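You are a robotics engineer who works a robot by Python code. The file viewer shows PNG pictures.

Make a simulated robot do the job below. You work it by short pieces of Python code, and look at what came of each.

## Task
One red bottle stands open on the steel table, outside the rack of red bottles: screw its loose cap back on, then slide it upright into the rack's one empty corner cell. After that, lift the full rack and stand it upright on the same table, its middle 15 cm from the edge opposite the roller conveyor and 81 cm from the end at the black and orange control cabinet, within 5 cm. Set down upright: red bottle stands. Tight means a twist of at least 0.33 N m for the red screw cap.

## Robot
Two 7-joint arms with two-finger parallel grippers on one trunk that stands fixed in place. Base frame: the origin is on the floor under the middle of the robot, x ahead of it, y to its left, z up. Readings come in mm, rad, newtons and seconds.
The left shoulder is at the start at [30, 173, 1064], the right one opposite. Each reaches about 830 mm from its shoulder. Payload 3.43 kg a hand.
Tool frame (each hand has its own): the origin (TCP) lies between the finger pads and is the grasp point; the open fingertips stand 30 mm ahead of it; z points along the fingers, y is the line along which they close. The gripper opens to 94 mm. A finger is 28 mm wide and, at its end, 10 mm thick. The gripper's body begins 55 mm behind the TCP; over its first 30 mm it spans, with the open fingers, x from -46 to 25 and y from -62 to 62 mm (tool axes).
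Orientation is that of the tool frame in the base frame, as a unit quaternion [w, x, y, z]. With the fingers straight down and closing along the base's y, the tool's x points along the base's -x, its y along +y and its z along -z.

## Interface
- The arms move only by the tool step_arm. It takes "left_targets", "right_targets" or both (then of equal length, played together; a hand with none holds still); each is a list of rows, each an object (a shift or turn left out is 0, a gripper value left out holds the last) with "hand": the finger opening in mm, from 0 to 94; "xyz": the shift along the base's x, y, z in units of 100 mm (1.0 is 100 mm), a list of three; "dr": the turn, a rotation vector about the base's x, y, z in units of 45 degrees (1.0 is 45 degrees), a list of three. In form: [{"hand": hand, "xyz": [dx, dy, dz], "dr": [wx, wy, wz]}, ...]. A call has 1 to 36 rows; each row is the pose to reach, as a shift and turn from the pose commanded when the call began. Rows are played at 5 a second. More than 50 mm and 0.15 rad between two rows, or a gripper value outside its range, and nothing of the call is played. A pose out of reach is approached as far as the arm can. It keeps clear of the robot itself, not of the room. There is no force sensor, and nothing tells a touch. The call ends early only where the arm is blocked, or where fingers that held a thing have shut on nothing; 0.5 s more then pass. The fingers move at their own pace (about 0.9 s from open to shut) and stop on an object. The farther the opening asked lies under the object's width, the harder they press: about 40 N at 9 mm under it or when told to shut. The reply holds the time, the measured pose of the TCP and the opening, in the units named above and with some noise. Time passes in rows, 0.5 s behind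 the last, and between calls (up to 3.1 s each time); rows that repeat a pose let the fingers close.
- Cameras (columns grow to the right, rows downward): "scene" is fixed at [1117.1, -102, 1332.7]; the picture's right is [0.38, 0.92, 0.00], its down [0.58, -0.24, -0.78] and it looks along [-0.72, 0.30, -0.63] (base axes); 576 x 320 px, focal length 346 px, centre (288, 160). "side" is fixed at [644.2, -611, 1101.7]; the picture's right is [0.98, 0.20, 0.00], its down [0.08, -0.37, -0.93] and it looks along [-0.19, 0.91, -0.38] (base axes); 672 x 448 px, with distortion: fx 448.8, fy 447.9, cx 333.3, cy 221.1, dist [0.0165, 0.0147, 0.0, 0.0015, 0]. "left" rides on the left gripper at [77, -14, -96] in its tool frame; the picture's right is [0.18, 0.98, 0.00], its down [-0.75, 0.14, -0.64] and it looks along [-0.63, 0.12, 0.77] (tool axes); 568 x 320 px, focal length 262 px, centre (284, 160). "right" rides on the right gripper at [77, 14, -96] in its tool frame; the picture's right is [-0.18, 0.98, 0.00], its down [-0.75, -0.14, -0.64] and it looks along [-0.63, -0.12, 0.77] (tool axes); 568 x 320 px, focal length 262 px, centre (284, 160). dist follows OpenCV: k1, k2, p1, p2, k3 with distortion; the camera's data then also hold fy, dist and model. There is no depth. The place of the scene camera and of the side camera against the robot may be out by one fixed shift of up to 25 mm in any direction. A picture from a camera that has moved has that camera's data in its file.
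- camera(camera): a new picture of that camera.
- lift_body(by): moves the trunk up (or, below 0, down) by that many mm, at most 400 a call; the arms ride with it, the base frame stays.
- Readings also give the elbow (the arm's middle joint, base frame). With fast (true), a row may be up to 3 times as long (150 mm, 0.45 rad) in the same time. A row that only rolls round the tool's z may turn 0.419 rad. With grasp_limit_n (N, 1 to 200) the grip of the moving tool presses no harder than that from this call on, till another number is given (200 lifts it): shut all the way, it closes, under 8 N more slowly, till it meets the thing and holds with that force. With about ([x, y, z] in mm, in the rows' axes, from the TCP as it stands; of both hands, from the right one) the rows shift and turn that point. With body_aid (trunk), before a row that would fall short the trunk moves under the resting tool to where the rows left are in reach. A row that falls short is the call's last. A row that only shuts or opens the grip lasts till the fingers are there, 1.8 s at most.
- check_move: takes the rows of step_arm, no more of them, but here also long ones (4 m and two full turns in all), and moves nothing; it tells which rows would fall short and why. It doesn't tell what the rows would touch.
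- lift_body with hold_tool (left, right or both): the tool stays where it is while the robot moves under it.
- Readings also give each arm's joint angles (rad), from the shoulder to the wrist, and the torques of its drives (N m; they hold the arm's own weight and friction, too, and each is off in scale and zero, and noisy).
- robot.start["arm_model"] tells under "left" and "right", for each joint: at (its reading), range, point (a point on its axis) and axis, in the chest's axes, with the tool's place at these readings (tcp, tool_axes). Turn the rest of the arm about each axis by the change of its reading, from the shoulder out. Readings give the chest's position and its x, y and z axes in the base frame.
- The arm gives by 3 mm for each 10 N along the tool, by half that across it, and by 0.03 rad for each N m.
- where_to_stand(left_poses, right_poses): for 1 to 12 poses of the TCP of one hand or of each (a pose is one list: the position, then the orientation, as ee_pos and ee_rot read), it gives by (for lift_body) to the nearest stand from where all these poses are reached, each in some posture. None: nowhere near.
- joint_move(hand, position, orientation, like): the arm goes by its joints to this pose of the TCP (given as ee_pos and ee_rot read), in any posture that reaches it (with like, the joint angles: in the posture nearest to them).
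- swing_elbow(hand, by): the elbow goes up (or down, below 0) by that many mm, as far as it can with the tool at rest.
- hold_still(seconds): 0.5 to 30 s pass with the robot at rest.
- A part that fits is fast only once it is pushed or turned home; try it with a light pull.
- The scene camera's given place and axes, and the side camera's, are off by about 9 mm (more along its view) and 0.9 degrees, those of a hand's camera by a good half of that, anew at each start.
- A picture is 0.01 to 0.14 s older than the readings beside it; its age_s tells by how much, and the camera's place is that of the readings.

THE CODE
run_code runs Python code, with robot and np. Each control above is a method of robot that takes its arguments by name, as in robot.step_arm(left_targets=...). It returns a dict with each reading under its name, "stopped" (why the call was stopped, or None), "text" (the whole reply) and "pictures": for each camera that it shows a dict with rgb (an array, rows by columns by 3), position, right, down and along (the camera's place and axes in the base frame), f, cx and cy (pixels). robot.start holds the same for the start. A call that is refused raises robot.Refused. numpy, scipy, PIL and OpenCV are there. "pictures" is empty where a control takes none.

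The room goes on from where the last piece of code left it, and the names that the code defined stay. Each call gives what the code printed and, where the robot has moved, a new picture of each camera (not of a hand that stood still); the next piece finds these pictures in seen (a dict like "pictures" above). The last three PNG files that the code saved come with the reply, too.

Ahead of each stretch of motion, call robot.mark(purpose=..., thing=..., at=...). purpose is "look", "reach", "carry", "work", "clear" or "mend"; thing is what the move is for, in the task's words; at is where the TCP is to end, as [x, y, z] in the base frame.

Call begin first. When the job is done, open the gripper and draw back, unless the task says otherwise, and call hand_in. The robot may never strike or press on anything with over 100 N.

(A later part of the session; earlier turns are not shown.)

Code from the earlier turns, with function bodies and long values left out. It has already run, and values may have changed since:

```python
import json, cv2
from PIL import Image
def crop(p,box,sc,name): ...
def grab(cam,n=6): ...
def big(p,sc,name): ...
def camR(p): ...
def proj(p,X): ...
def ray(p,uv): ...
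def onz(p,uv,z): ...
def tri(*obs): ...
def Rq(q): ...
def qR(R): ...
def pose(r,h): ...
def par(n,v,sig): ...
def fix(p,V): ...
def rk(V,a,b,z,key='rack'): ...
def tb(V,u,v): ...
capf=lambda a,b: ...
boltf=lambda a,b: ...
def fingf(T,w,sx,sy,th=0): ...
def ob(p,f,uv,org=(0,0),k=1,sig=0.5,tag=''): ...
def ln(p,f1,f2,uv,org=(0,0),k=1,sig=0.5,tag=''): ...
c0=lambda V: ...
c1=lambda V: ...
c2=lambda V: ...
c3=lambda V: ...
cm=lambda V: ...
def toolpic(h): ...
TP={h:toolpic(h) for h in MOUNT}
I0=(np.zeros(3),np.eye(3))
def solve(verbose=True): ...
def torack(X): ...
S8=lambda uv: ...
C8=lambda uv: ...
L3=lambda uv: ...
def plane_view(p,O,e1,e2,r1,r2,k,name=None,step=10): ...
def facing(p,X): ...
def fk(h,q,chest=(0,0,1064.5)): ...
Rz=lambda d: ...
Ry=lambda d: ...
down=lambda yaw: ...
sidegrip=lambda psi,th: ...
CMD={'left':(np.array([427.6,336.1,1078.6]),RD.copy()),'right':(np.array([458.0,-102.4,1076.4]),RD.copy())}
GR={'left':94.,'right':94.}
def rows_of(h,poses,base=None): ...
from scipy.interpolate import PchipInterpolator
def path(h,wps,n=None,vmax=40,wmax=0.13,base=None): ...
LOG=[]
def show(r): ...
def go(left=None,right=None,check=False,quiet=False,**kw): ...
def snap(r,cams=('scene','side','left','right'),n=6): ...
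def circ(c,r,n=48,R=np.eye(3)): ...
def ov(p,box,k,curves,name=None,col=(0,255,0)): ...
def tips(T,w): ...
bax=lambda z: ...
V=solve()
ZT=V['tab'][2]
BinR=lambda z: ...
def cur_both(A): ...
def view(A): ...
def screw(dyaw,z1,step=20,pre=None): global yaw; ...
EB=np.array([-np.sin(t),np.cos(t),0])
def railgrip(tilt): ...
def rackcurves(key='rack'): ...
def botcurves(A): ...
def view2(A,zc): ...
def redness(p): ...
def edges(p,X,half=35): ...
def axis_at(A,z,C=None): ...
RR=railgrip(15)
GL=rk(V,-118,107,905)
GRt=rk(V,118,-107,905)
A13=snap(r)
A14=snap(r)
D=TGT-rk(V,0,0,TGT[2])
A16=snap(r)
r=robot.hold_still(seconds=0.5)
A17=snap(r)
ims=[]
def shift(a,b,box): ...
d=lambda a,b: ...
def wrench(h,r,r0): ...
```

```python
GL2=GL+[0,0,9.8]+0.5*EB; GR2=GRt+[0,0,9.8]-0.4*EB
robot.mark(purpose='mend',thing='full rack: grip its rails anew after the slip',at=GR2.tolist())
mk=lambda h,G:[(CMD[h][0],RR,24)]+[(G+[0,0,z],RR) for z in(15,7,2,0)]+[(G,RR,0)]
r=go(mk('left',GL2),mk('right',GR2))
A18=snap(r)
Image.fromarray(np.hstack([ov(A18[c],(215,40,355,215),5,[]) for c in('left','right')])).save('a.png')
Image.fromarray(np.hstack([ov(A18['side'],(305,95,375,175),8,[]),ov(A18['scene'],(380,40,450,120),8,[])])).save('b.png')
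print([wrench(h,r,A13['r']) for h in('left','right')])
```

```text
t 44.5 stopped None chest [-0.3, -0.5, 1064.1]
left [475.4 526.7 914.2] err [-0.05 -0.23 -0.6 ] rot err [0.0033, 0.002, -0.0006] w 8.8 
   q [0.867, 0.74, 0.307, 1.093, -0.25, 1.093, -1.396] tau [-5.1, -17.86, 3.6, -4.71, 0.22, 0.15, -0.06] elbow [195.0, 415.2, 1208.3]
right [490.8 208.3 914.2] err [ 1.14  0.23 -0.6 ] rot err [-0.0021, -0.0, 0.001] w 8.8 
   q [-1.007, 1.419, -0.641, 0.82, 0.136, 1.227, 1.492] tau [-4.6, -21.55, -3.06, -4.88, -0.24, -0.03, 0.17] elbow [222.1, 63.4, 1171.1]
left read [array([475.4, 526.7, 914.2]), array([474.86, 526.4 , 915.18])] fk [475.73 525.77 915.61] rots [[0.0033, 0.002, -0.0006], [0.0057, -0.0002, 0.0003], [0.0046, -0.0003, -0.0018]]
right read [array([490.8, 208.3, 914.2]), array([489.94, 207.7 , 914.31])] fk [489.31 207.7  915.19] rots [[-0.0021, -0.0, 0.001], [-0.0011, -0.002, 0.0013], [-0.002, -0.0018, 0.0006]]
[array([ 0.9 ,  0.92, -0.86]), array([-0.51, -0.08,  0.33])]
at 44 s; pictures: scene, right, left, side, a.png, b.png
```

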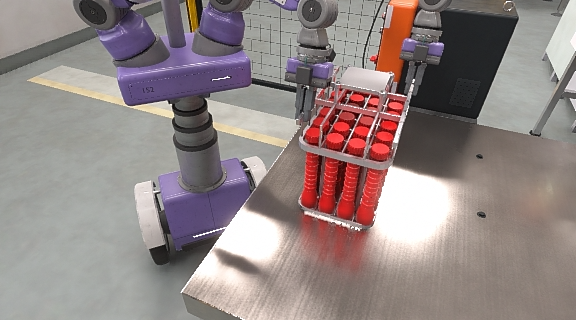

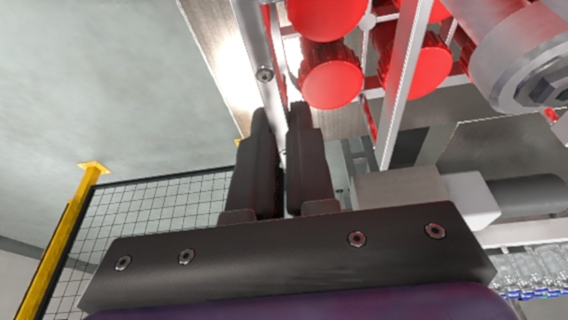

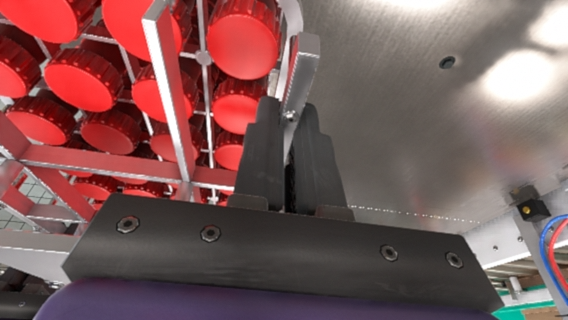

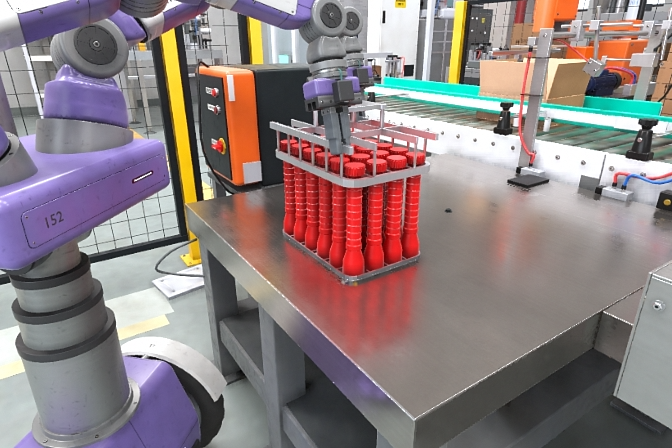

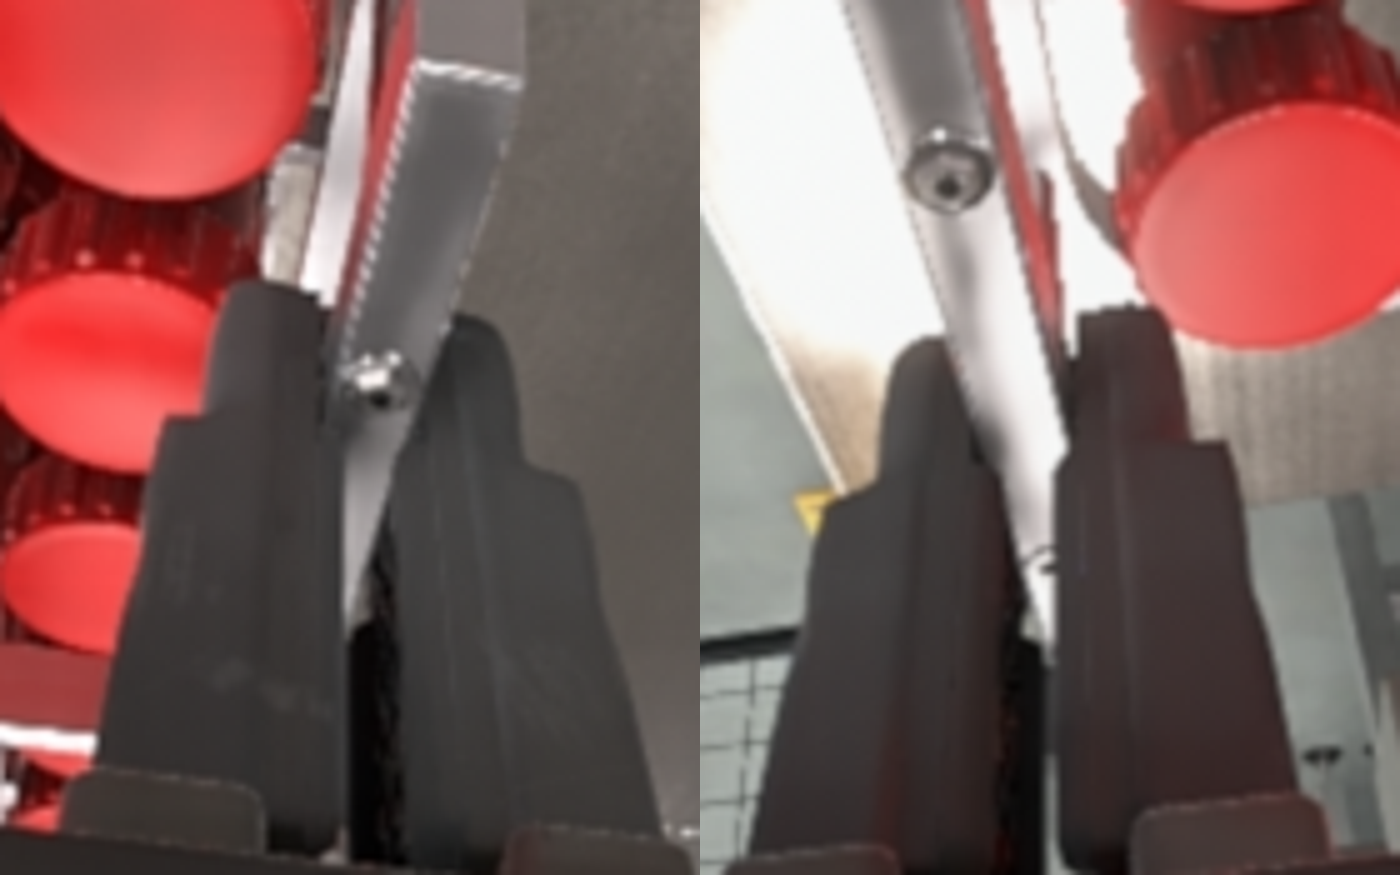

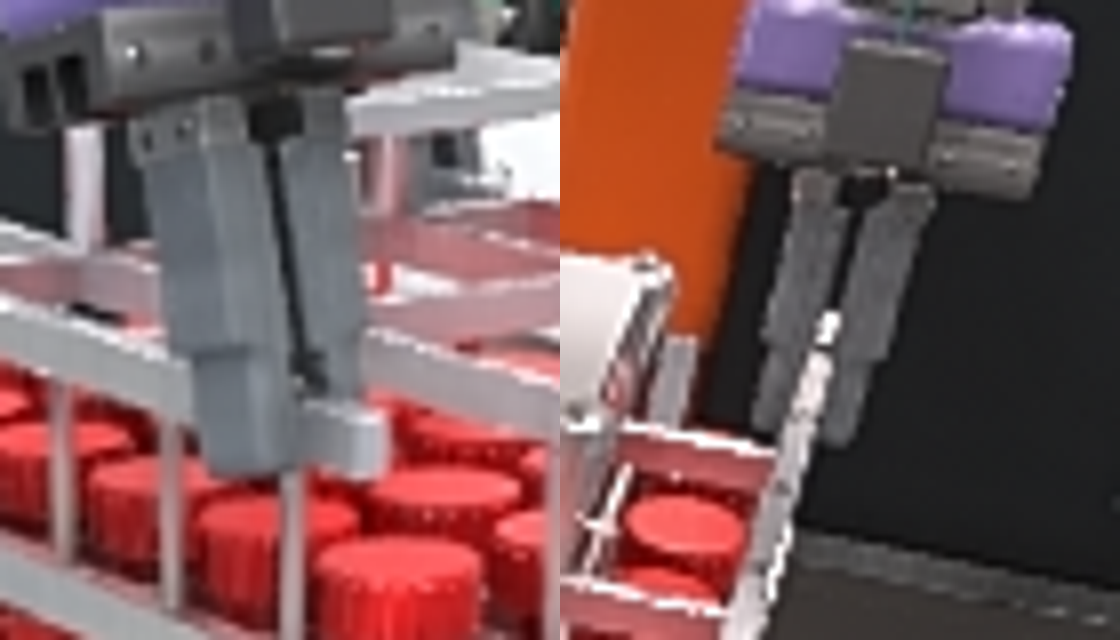

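```python
robot.mark(purpose='carry',thing='full rack to its place, 15 cm from the front edge and 81 cm from the cabinet end',at=(GR2+D).tolist())
zs=[2,5,9,13,16]
r=go([(GL2+[0,0,z],RR,0) for z in zs],[(GR2+[0,0,z],RR,0) for z in zs])
A19=snap(r)
print([wrench(h,r,A13['r']) for h in('left','right')])
print('slip px',shift(A18['left'],A19['left'],(60,20,260,90)),shift(A18['right'],A19['right'],(310,10,460,70)))
print('rack px',shift(A18['side'],A19['side'],(395,150,432,185)))
Image.fromarray(np.vstack([np.hstack([ov(A[c],(215,40,355,185),5,[]) for c in('left','right')]) for A in(A18,A19)])).save('a.png')
Image.fromarray(np.hstack([ov(A['side'],(260,80,450,310),4,[]) for A in(A18,A19)])).save('b.png')
```

```text
t 45.9 stopped None chest [1.8, 1.0, 1063.7]
left [477.6 528.5 931.1] err [2.15 1.57 0.3 ] rot err [0.0031, 0.0021, 0.0012] w 8.8 
   q [0.86, 0.721, 0.309, 1.073, -0.244, 1.131, -1.391] tau [-6.17, -27.39, 5.92, -9.47, 0.63, -0.29, -0.08] elbow [193.4, 413.2, 1212.0]
right [492.4 209.8 930.3] err [ 2.74  1.73 -0.5 ] rot err [-0.0021, -0.0, 0.001] w 8.8 
   q [-1.007, 1.401, -0.642, 0.798, 0.129, 1.264, 1.489] tau [-6.33, -31.54, -6.12, -8.8, -1.28, 0.23, 0.14] elbow [220.7, 62.4, 1176.9]
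left read [array([477.6, 528.5, 931.1]), array([476.39, 526.54, 931.21])] fk [478.21 528.19 931.92] rots [[0.0031, 0.0021, 0.0012], [0.0008, 0.0017, 0.0016], [0.0032, -0.0005, 0.0016]]
right read [array([492.4, 209.8, 930.3]), array([491.33, 210.39, 930.95])] fk [491.86 209.35 931.1 ] rots [[-0.0021, -0.0, 0.001], [-0.0023, -0.001, 0.0009], [-0.0026, -0.0025, 0.0005]]
[array([  1.01,  -1.4 , -17.19]), array([ -0.05,   2.11, -16.94])]
slip px [0.27, -0.19, 1.0] [0.1, 0.07, 1.0]
rack px [1.33, -7.1, 0.9]
at 46 s; pictures: scene, right, left, side, a.png, b.png
```

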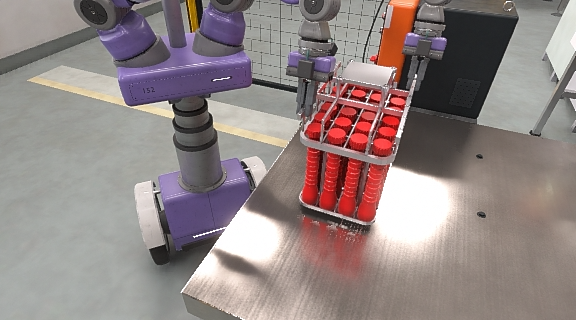

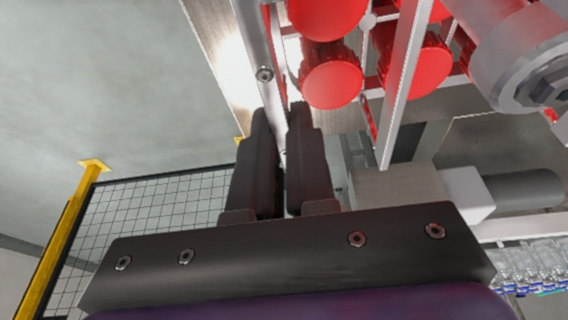

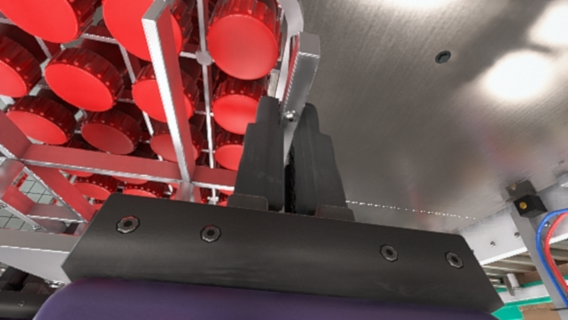

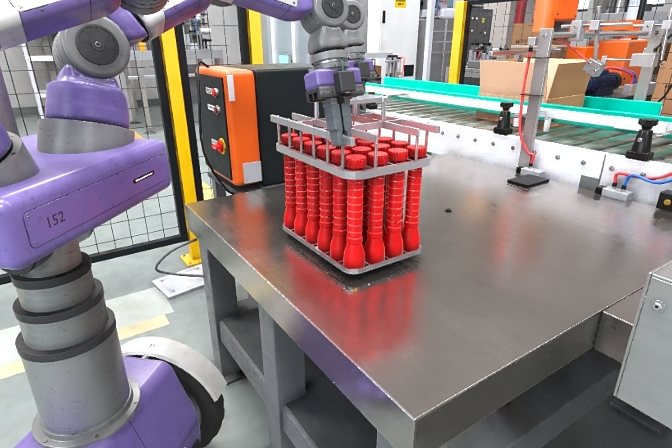

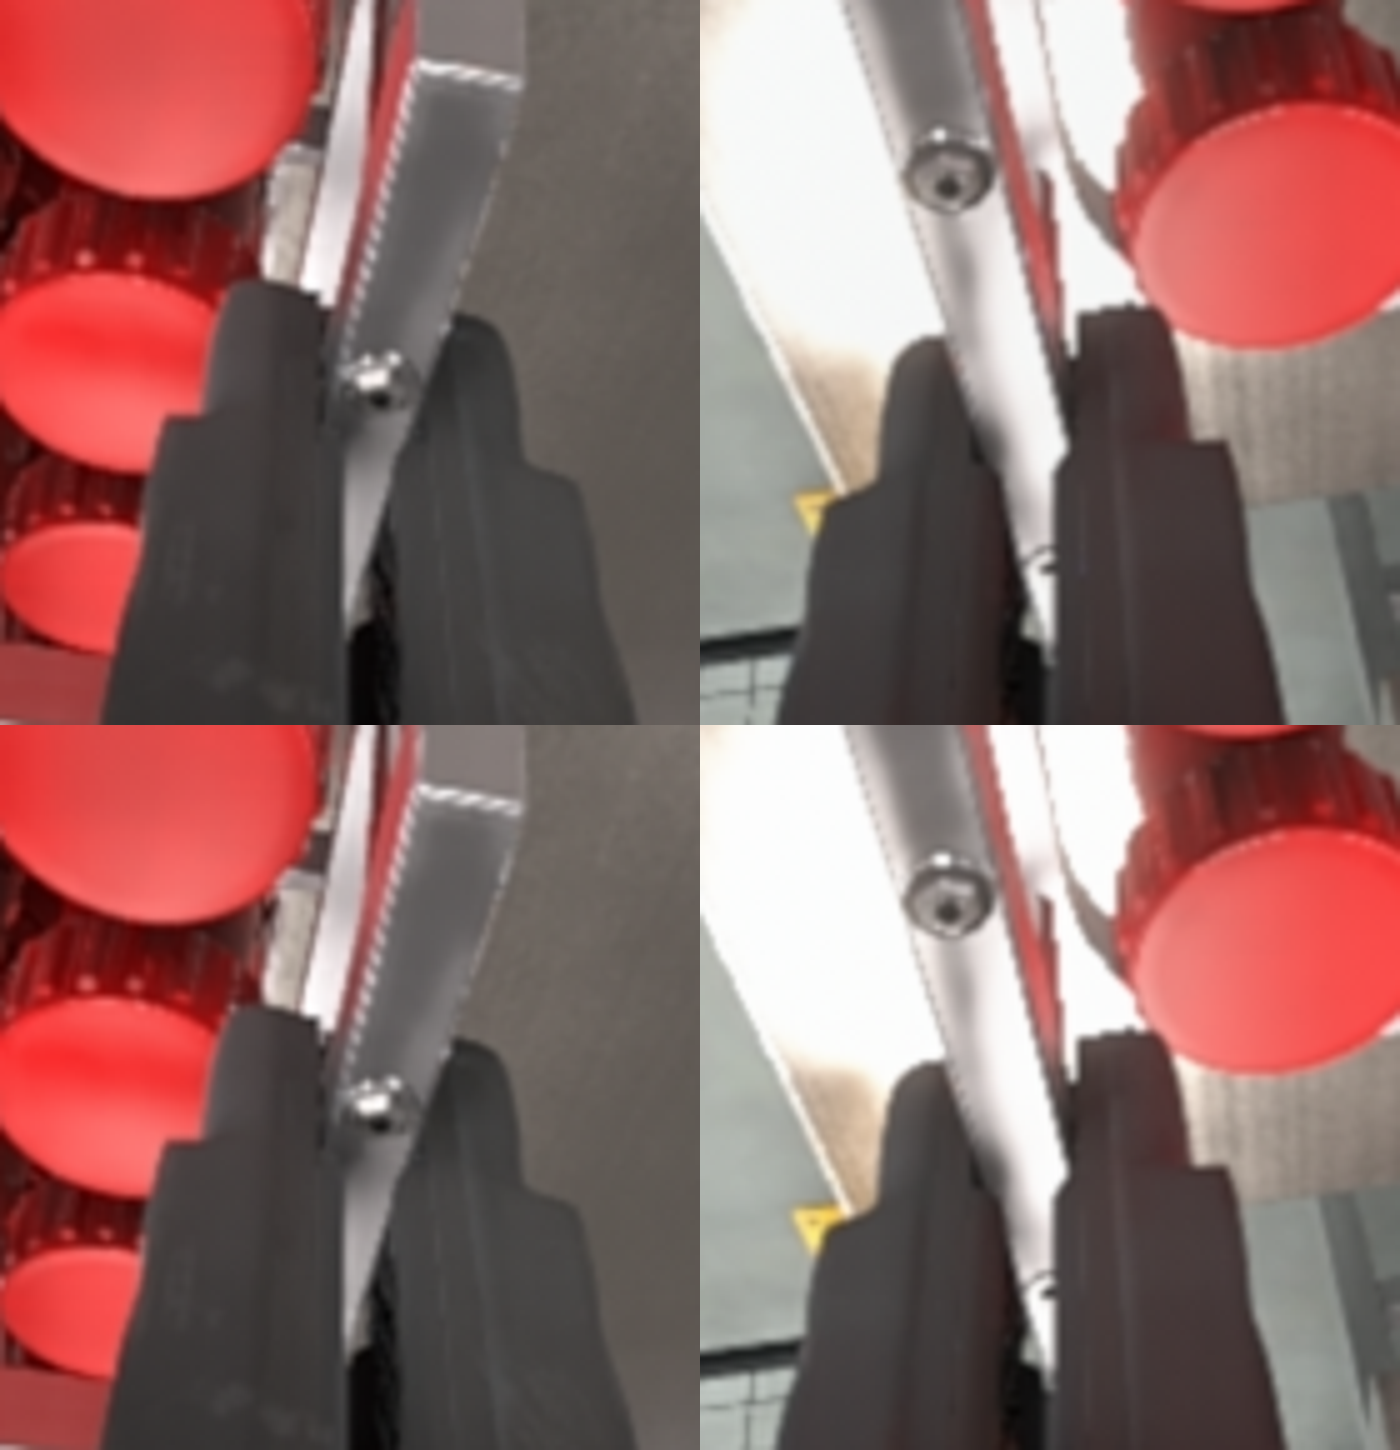

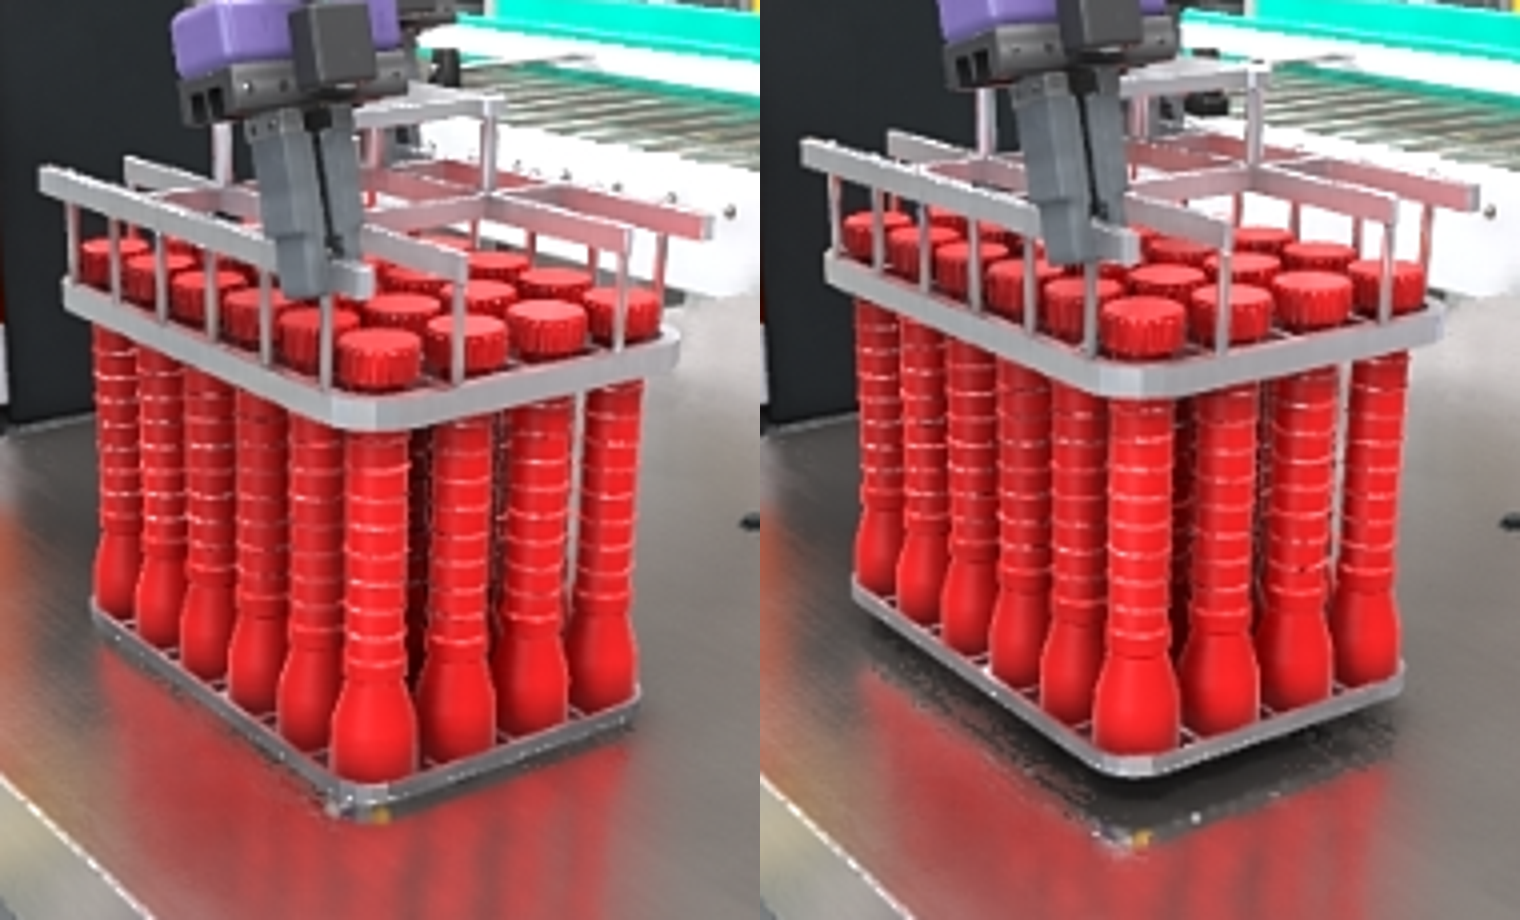

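```python
TGT=tb(V,811,150); D=TGT-rk(V,0,0,TGT[2])-[2,1.5,0]
n=20; tt=np.arange(1,n+1)/n
u=np.clip(tt/0.85,0,1); sx=u*u*(3-2*u)
z=PchipInterpolator([0,.08,.3,.62,.9,1],[16,23,56,56,14,6])(tt)
offs=[D*a+[0,0,b] for a,b in zip(sx,z)]
pl=[(GL2+o,RR,0) for o in offs]; pr=[(GR2+o,RR,0) for o in offs]
c=go(pl,pr,check=True); assert 'every row' in c['text']
robot.mark(purpose='carry',thing='full rack to its place, 15 cm from the front edge and 81 cm from the cabinet end',at=(GR2+D).tolist())
r=go(pl,pr)
A20=snap(r)
print('slip px',shift(A18['left'],A20['left'],(60,20,260,90)),shift(A18['right'],A20['right'],(310,10,460,70)))
V['goal']=np.array([TGT[0],TGT[1],V['rack'][2]])
k=lambda a,b,z:rk(V,a,b,z,'goal')
cur=rackcurves('goal')+[np.array([k(-158,-106,ZT),k(158,-106,ZT),k(158,106,ZT),k(-158,106,ZT),k(-158,-106,ZT)]),np.array([tb(V,0,600),tb(V,0,0),tb(V,V['tab'][4],0),tb(V,V['tab'][4],450)])]
ov(A20['side'],(170,50,620,448),3,cur,'a.png');ov(A20['scene'],(170,60,460,320),4,cur,'b.png');
```

```text
every row is in reach
t 50.9 stopped None chest [2.3, 0.7, 1064.0]
left [618.  255.2 921.2] err [0.56 0.48 0.4 ] rot err [0.0085, 0.0069, 0.0084] w 8.8 
   q [0.298, 0.887, 0.271, 1.11, -0.422, 0.991, -0.757] tau [-11.06, -26.62, 8.15, -9.1, 0.88, -0.67, -0.2] elbow [292.6, 302.2, 1208.7]
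right [633.9 -63.  919. ] err [ 2.25  1.15 -1.8 ] rot err [0.0012, -0.0011, 0.0059] w 8.8 
   q [-0.539, 1.206, -0.66, 0.934, 0.054, 1.044, 1.005] tau [-8.95, -29.22, -4.14, -9.68, -0.53, -0.41, 0.57] elbow [303.9, -70.3, 1194.1]
left read [array([618. , 255.2, 921.2]), array([618.09, 253.88, 921.48])] fk [618.98 253.72 923.08] rots [[0.0085, 0.0069, 0.0084], [0.0102, 0.0064, 0.0072], [0.0085, 0.003, 0.0057]]
right read [array([633.9, -63. , 919. ]), array([634.53, -63.43, 919.98])] fk [634.4  -63.73 920.71] rots [[0.0012, -0.0011, 0.0059], [0.0008, 0.0009, 0.0051], [-0.0001, -0.0003, 0.0053]]
slip px [0.58, 0.3, 0.96] [-0.03, -0.0, 0.98]
at 51 s; pictures: scene, right, left, side, a.png, b.png
```

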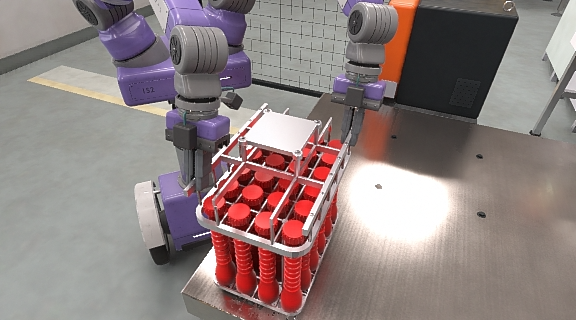

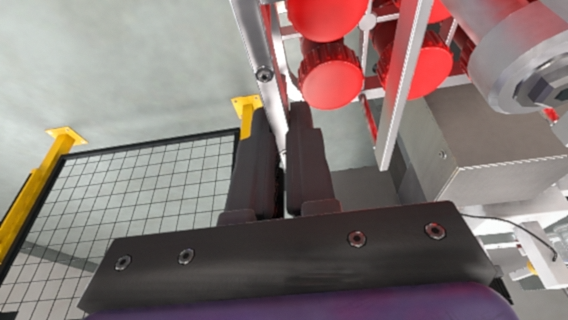

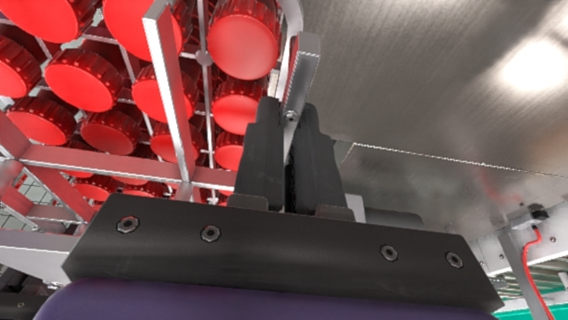

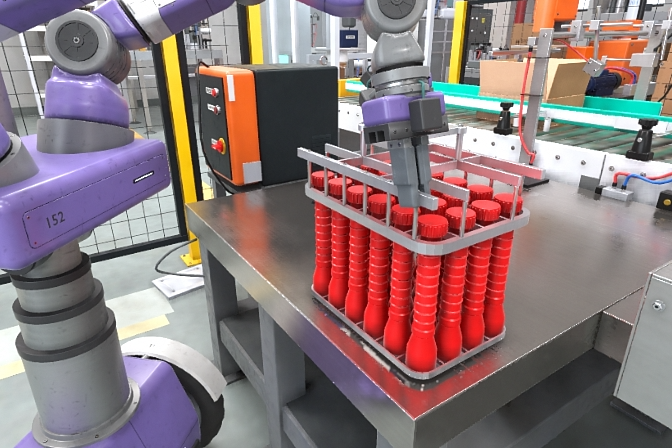

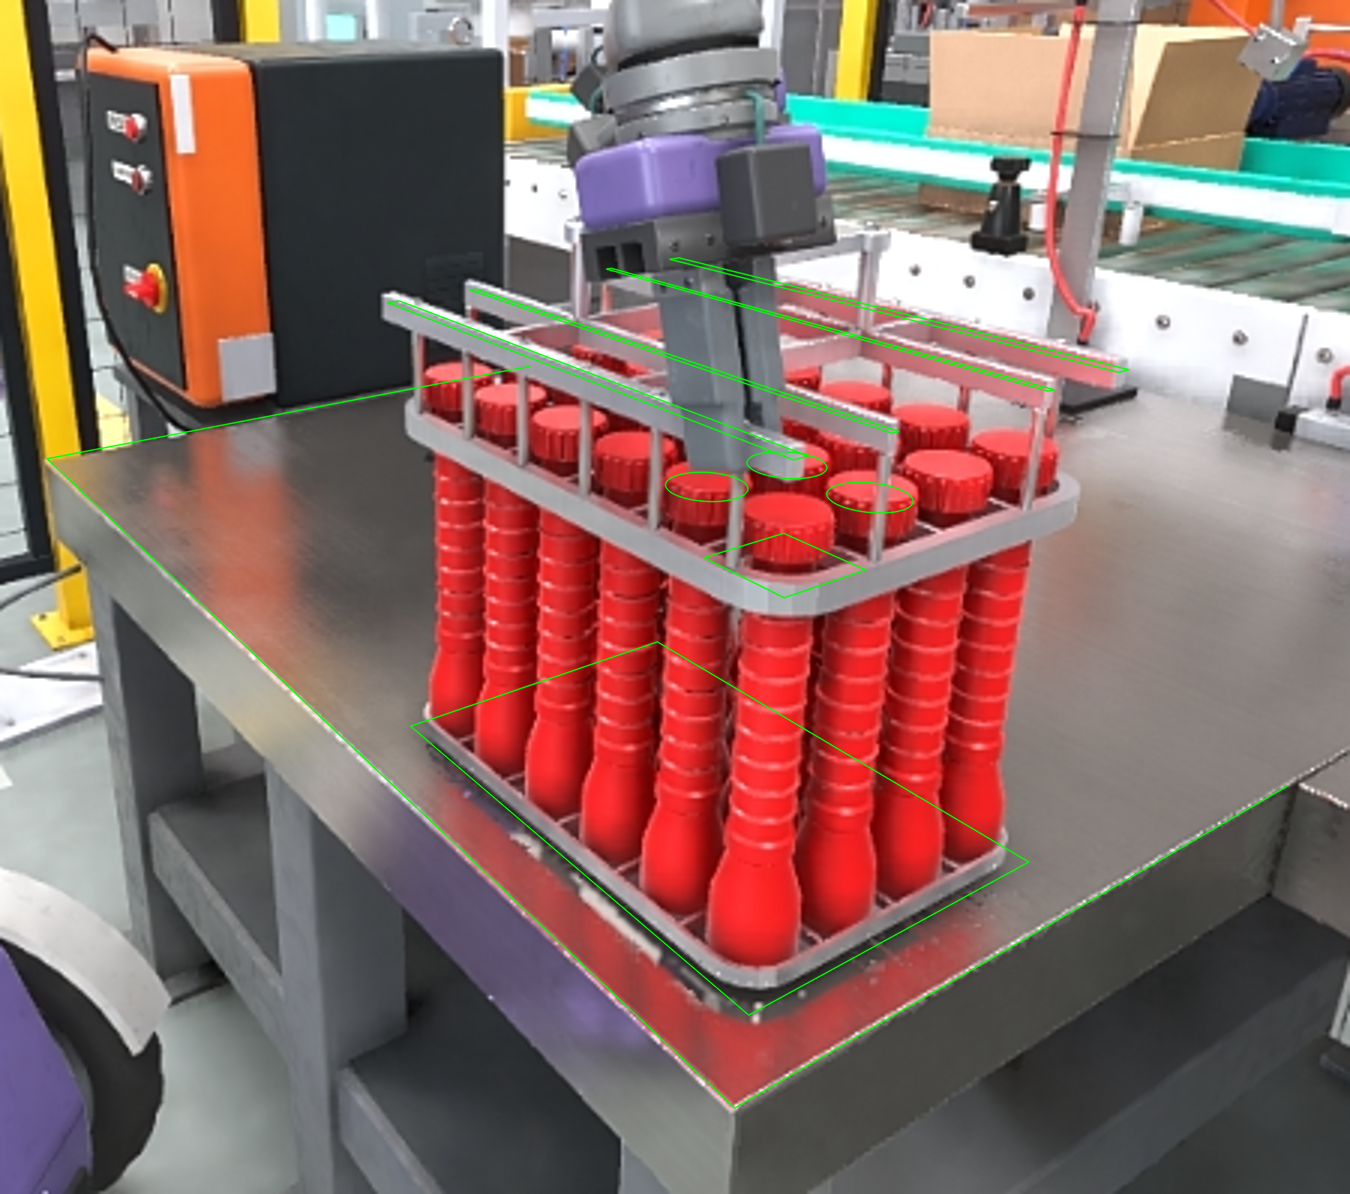

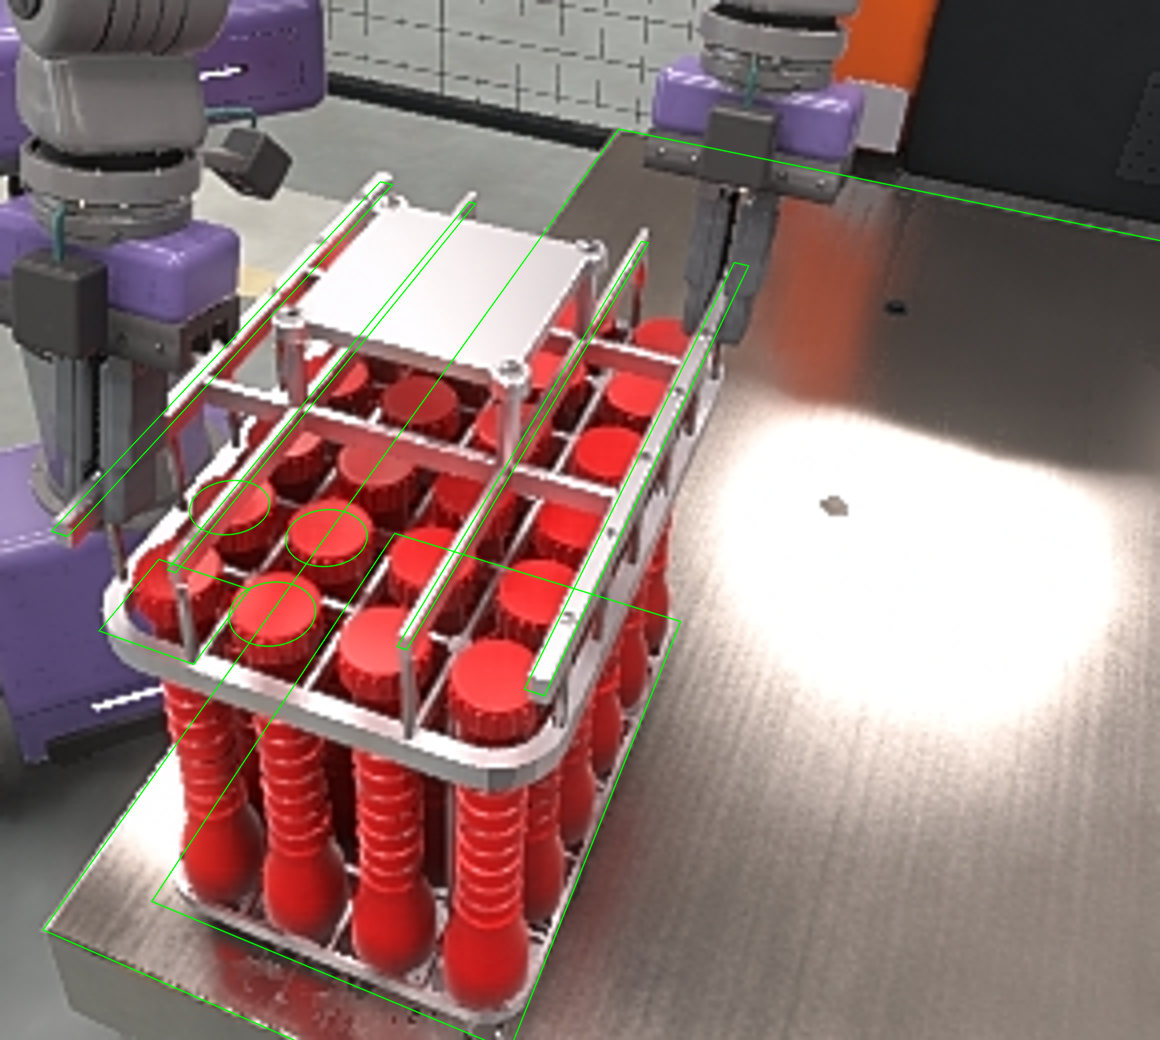

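```python
zs=[4,2,0,-1.5,-3]
r=go([(GL2+D+[0,0,z],RR,0) for z in zs],[(GR2+D+[0,0,z],RR,0) for z in zs])
print('load change',[wrench(h,r,A20['r']) for h in('left','right')])
A21=snap(r,('side','scene'))
Image.fromarray(np.hstack([ov(A['side'],(300,270,520,400),4,[]) for A in(A20,A21)])).save('a.png')
```

```text
t 52.1 stopped None chest [0.7, 1.0, 1064.8]
left [616.8 256.3 914.7] err [-0.64  1.58  2.9 ] rot err [0.0081, 0.0046, 0.0041] w 8.8 
   q [0.305, 0.895, 0.269, 1.112, -0.422, 0.979, -0.763] tau [-9.74, -22.89, 6.75, -6.86, 0.79, -0.38, -0.19] elbow [292.8, 301.6, 1205.0]
right [633.3 -62.8 914.4] err [1.65 1.35 2.6 ] rot err [0.0001, 0.0015, 0.0055] w 8.8 
   q [-0.538, 1.215, -0.66, 0.935, 0.054, 1.035, 1.011] tau [-6.93, -23.64, -3.05, -7.19, -0.15, -0.02, 0.55] elbow [309.1, -69.8, 1192.6]
load change [array([0.28, 0.47, 7.18]), array([ 0.42, -0.13,  9.01])]
left read [array([616.8, 256.3, 914.7])] fk [617.36 256.38 917.6 ] rots [[0.0081, 0.0046, 0.0041], [0.008, 0.0022, 0.0059]]
right read [array([633.3, -62.8, 914.4])] fk [633.02 -62.79 916.38] rots [[0.0001, 0.0015, 0.0055], [-0.0021, -0.0014, 0.0029]]
at 52 s; pictures: scene, right, left, side, a.png
```

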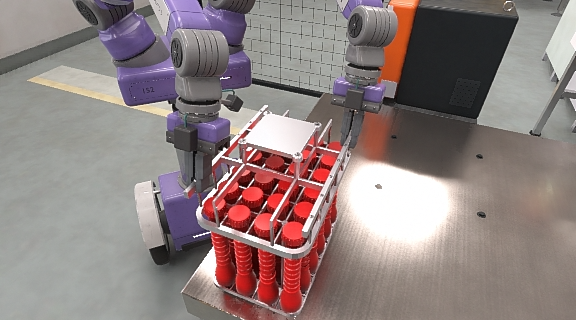

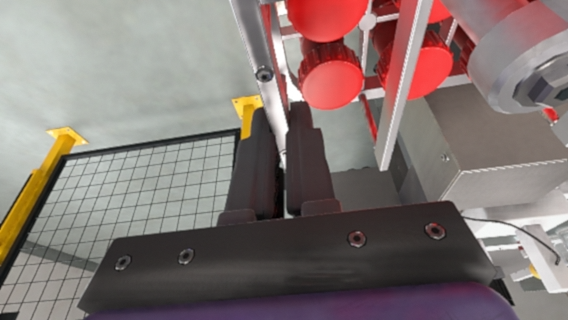

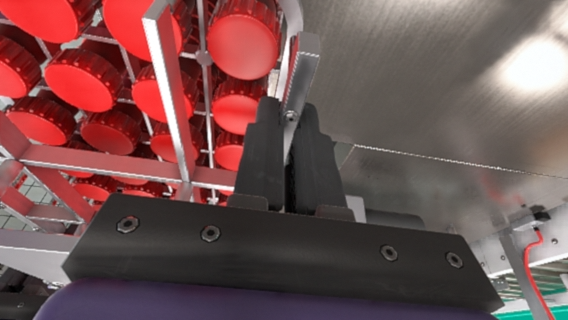

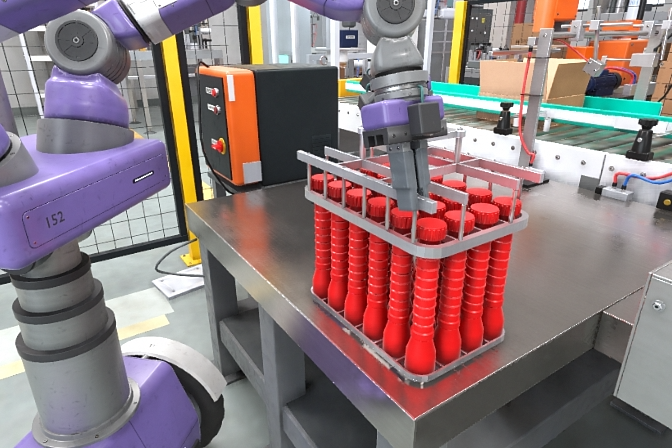

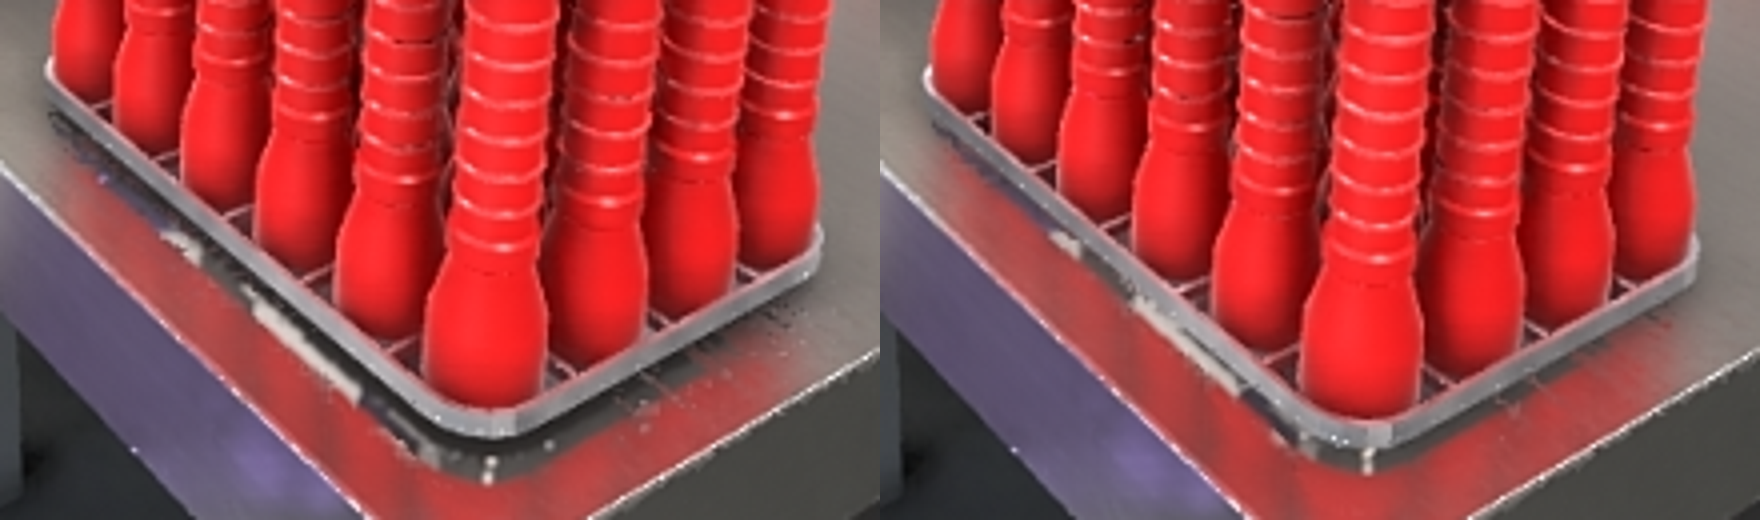

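```python
eL=np.array([520,300,1040.]); eR=np.array([530,-90,1040.])
pL,pR=CMD['left'][0],CMD['right'][0]
pl=[(pL,RR,36)]+path('left',[(pL-RR[:,2]*70,RR,36),(eL,RR,90)],n=9)
pr=[(pR,RR,36)]+path('right',[(pR-RR[:,2]*70,RR,36),(eR,RR,90)],n=9)
c=go(pl,pr,check=True); assert 'every row' in c['text']
robot.mark(purpose='clear',thing='full rack',at=eR.tolist())
r=go(pl,pr)
A22=snap(r,('side','scene'))
cur2=cur+[circ(k(130,-78,859),19)]
ov(A22['side'],(270,100,560,430),4,cur2,'a.png');ov(A22['scene'],(170,80,380,320),5,[],'b.png');ov(A22['side'],(280,100,540,270),5,[],'c.png');
```

```text
every row is in reach
t 55.6 stopped None chest [0.2, -0.5, 1064.5]
left [ 519.4  301.7 1040.8] err [-0.6  1.7  0.8] rot err [0.002, -0.0063, -0.0007] w 89.8 
   q [0.436, 0.447, 0.325, 1.454, -0.305, 1.065, -0.855] tau [-5.25, -14.18, 3.47, -4.93, 0.13, -0.14, -0.06] elbow [187.7, 322.1, 1303.2]
right [ 529.6  -88.4 1039. ] err [-0.4  1.6 -1. ] rot err [0.0008, -0.0034, 0.0015] w 90.0 
   q [-0.859, 0.768, -0.806, 1.471, -0.042, 1.007, 1.011] tau [-4.69, -13.43, -2.29, -5.33, -0.2, -0.02, 0.14] elbow [205.0, -90.7, 1323.6]
left read [array([ 519.4,  301.7, 1040.8])] fk [ 519.61  299.74 1040.7 ] rots [[0.002, -0.0063, -0.0007], [-0.0007, -0.0047, -0.0006]]
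right read [array([ 529.6,  -88.4, 1039. ])] fk [ 530.16  -90.35 1039.39] rots [[0.0008, -0.0034, 0.0015], [0.0014, -0.0039, -0.0]]
at 56 s; pictures: scene, right, left, side, a.png, b.png, c.png
```

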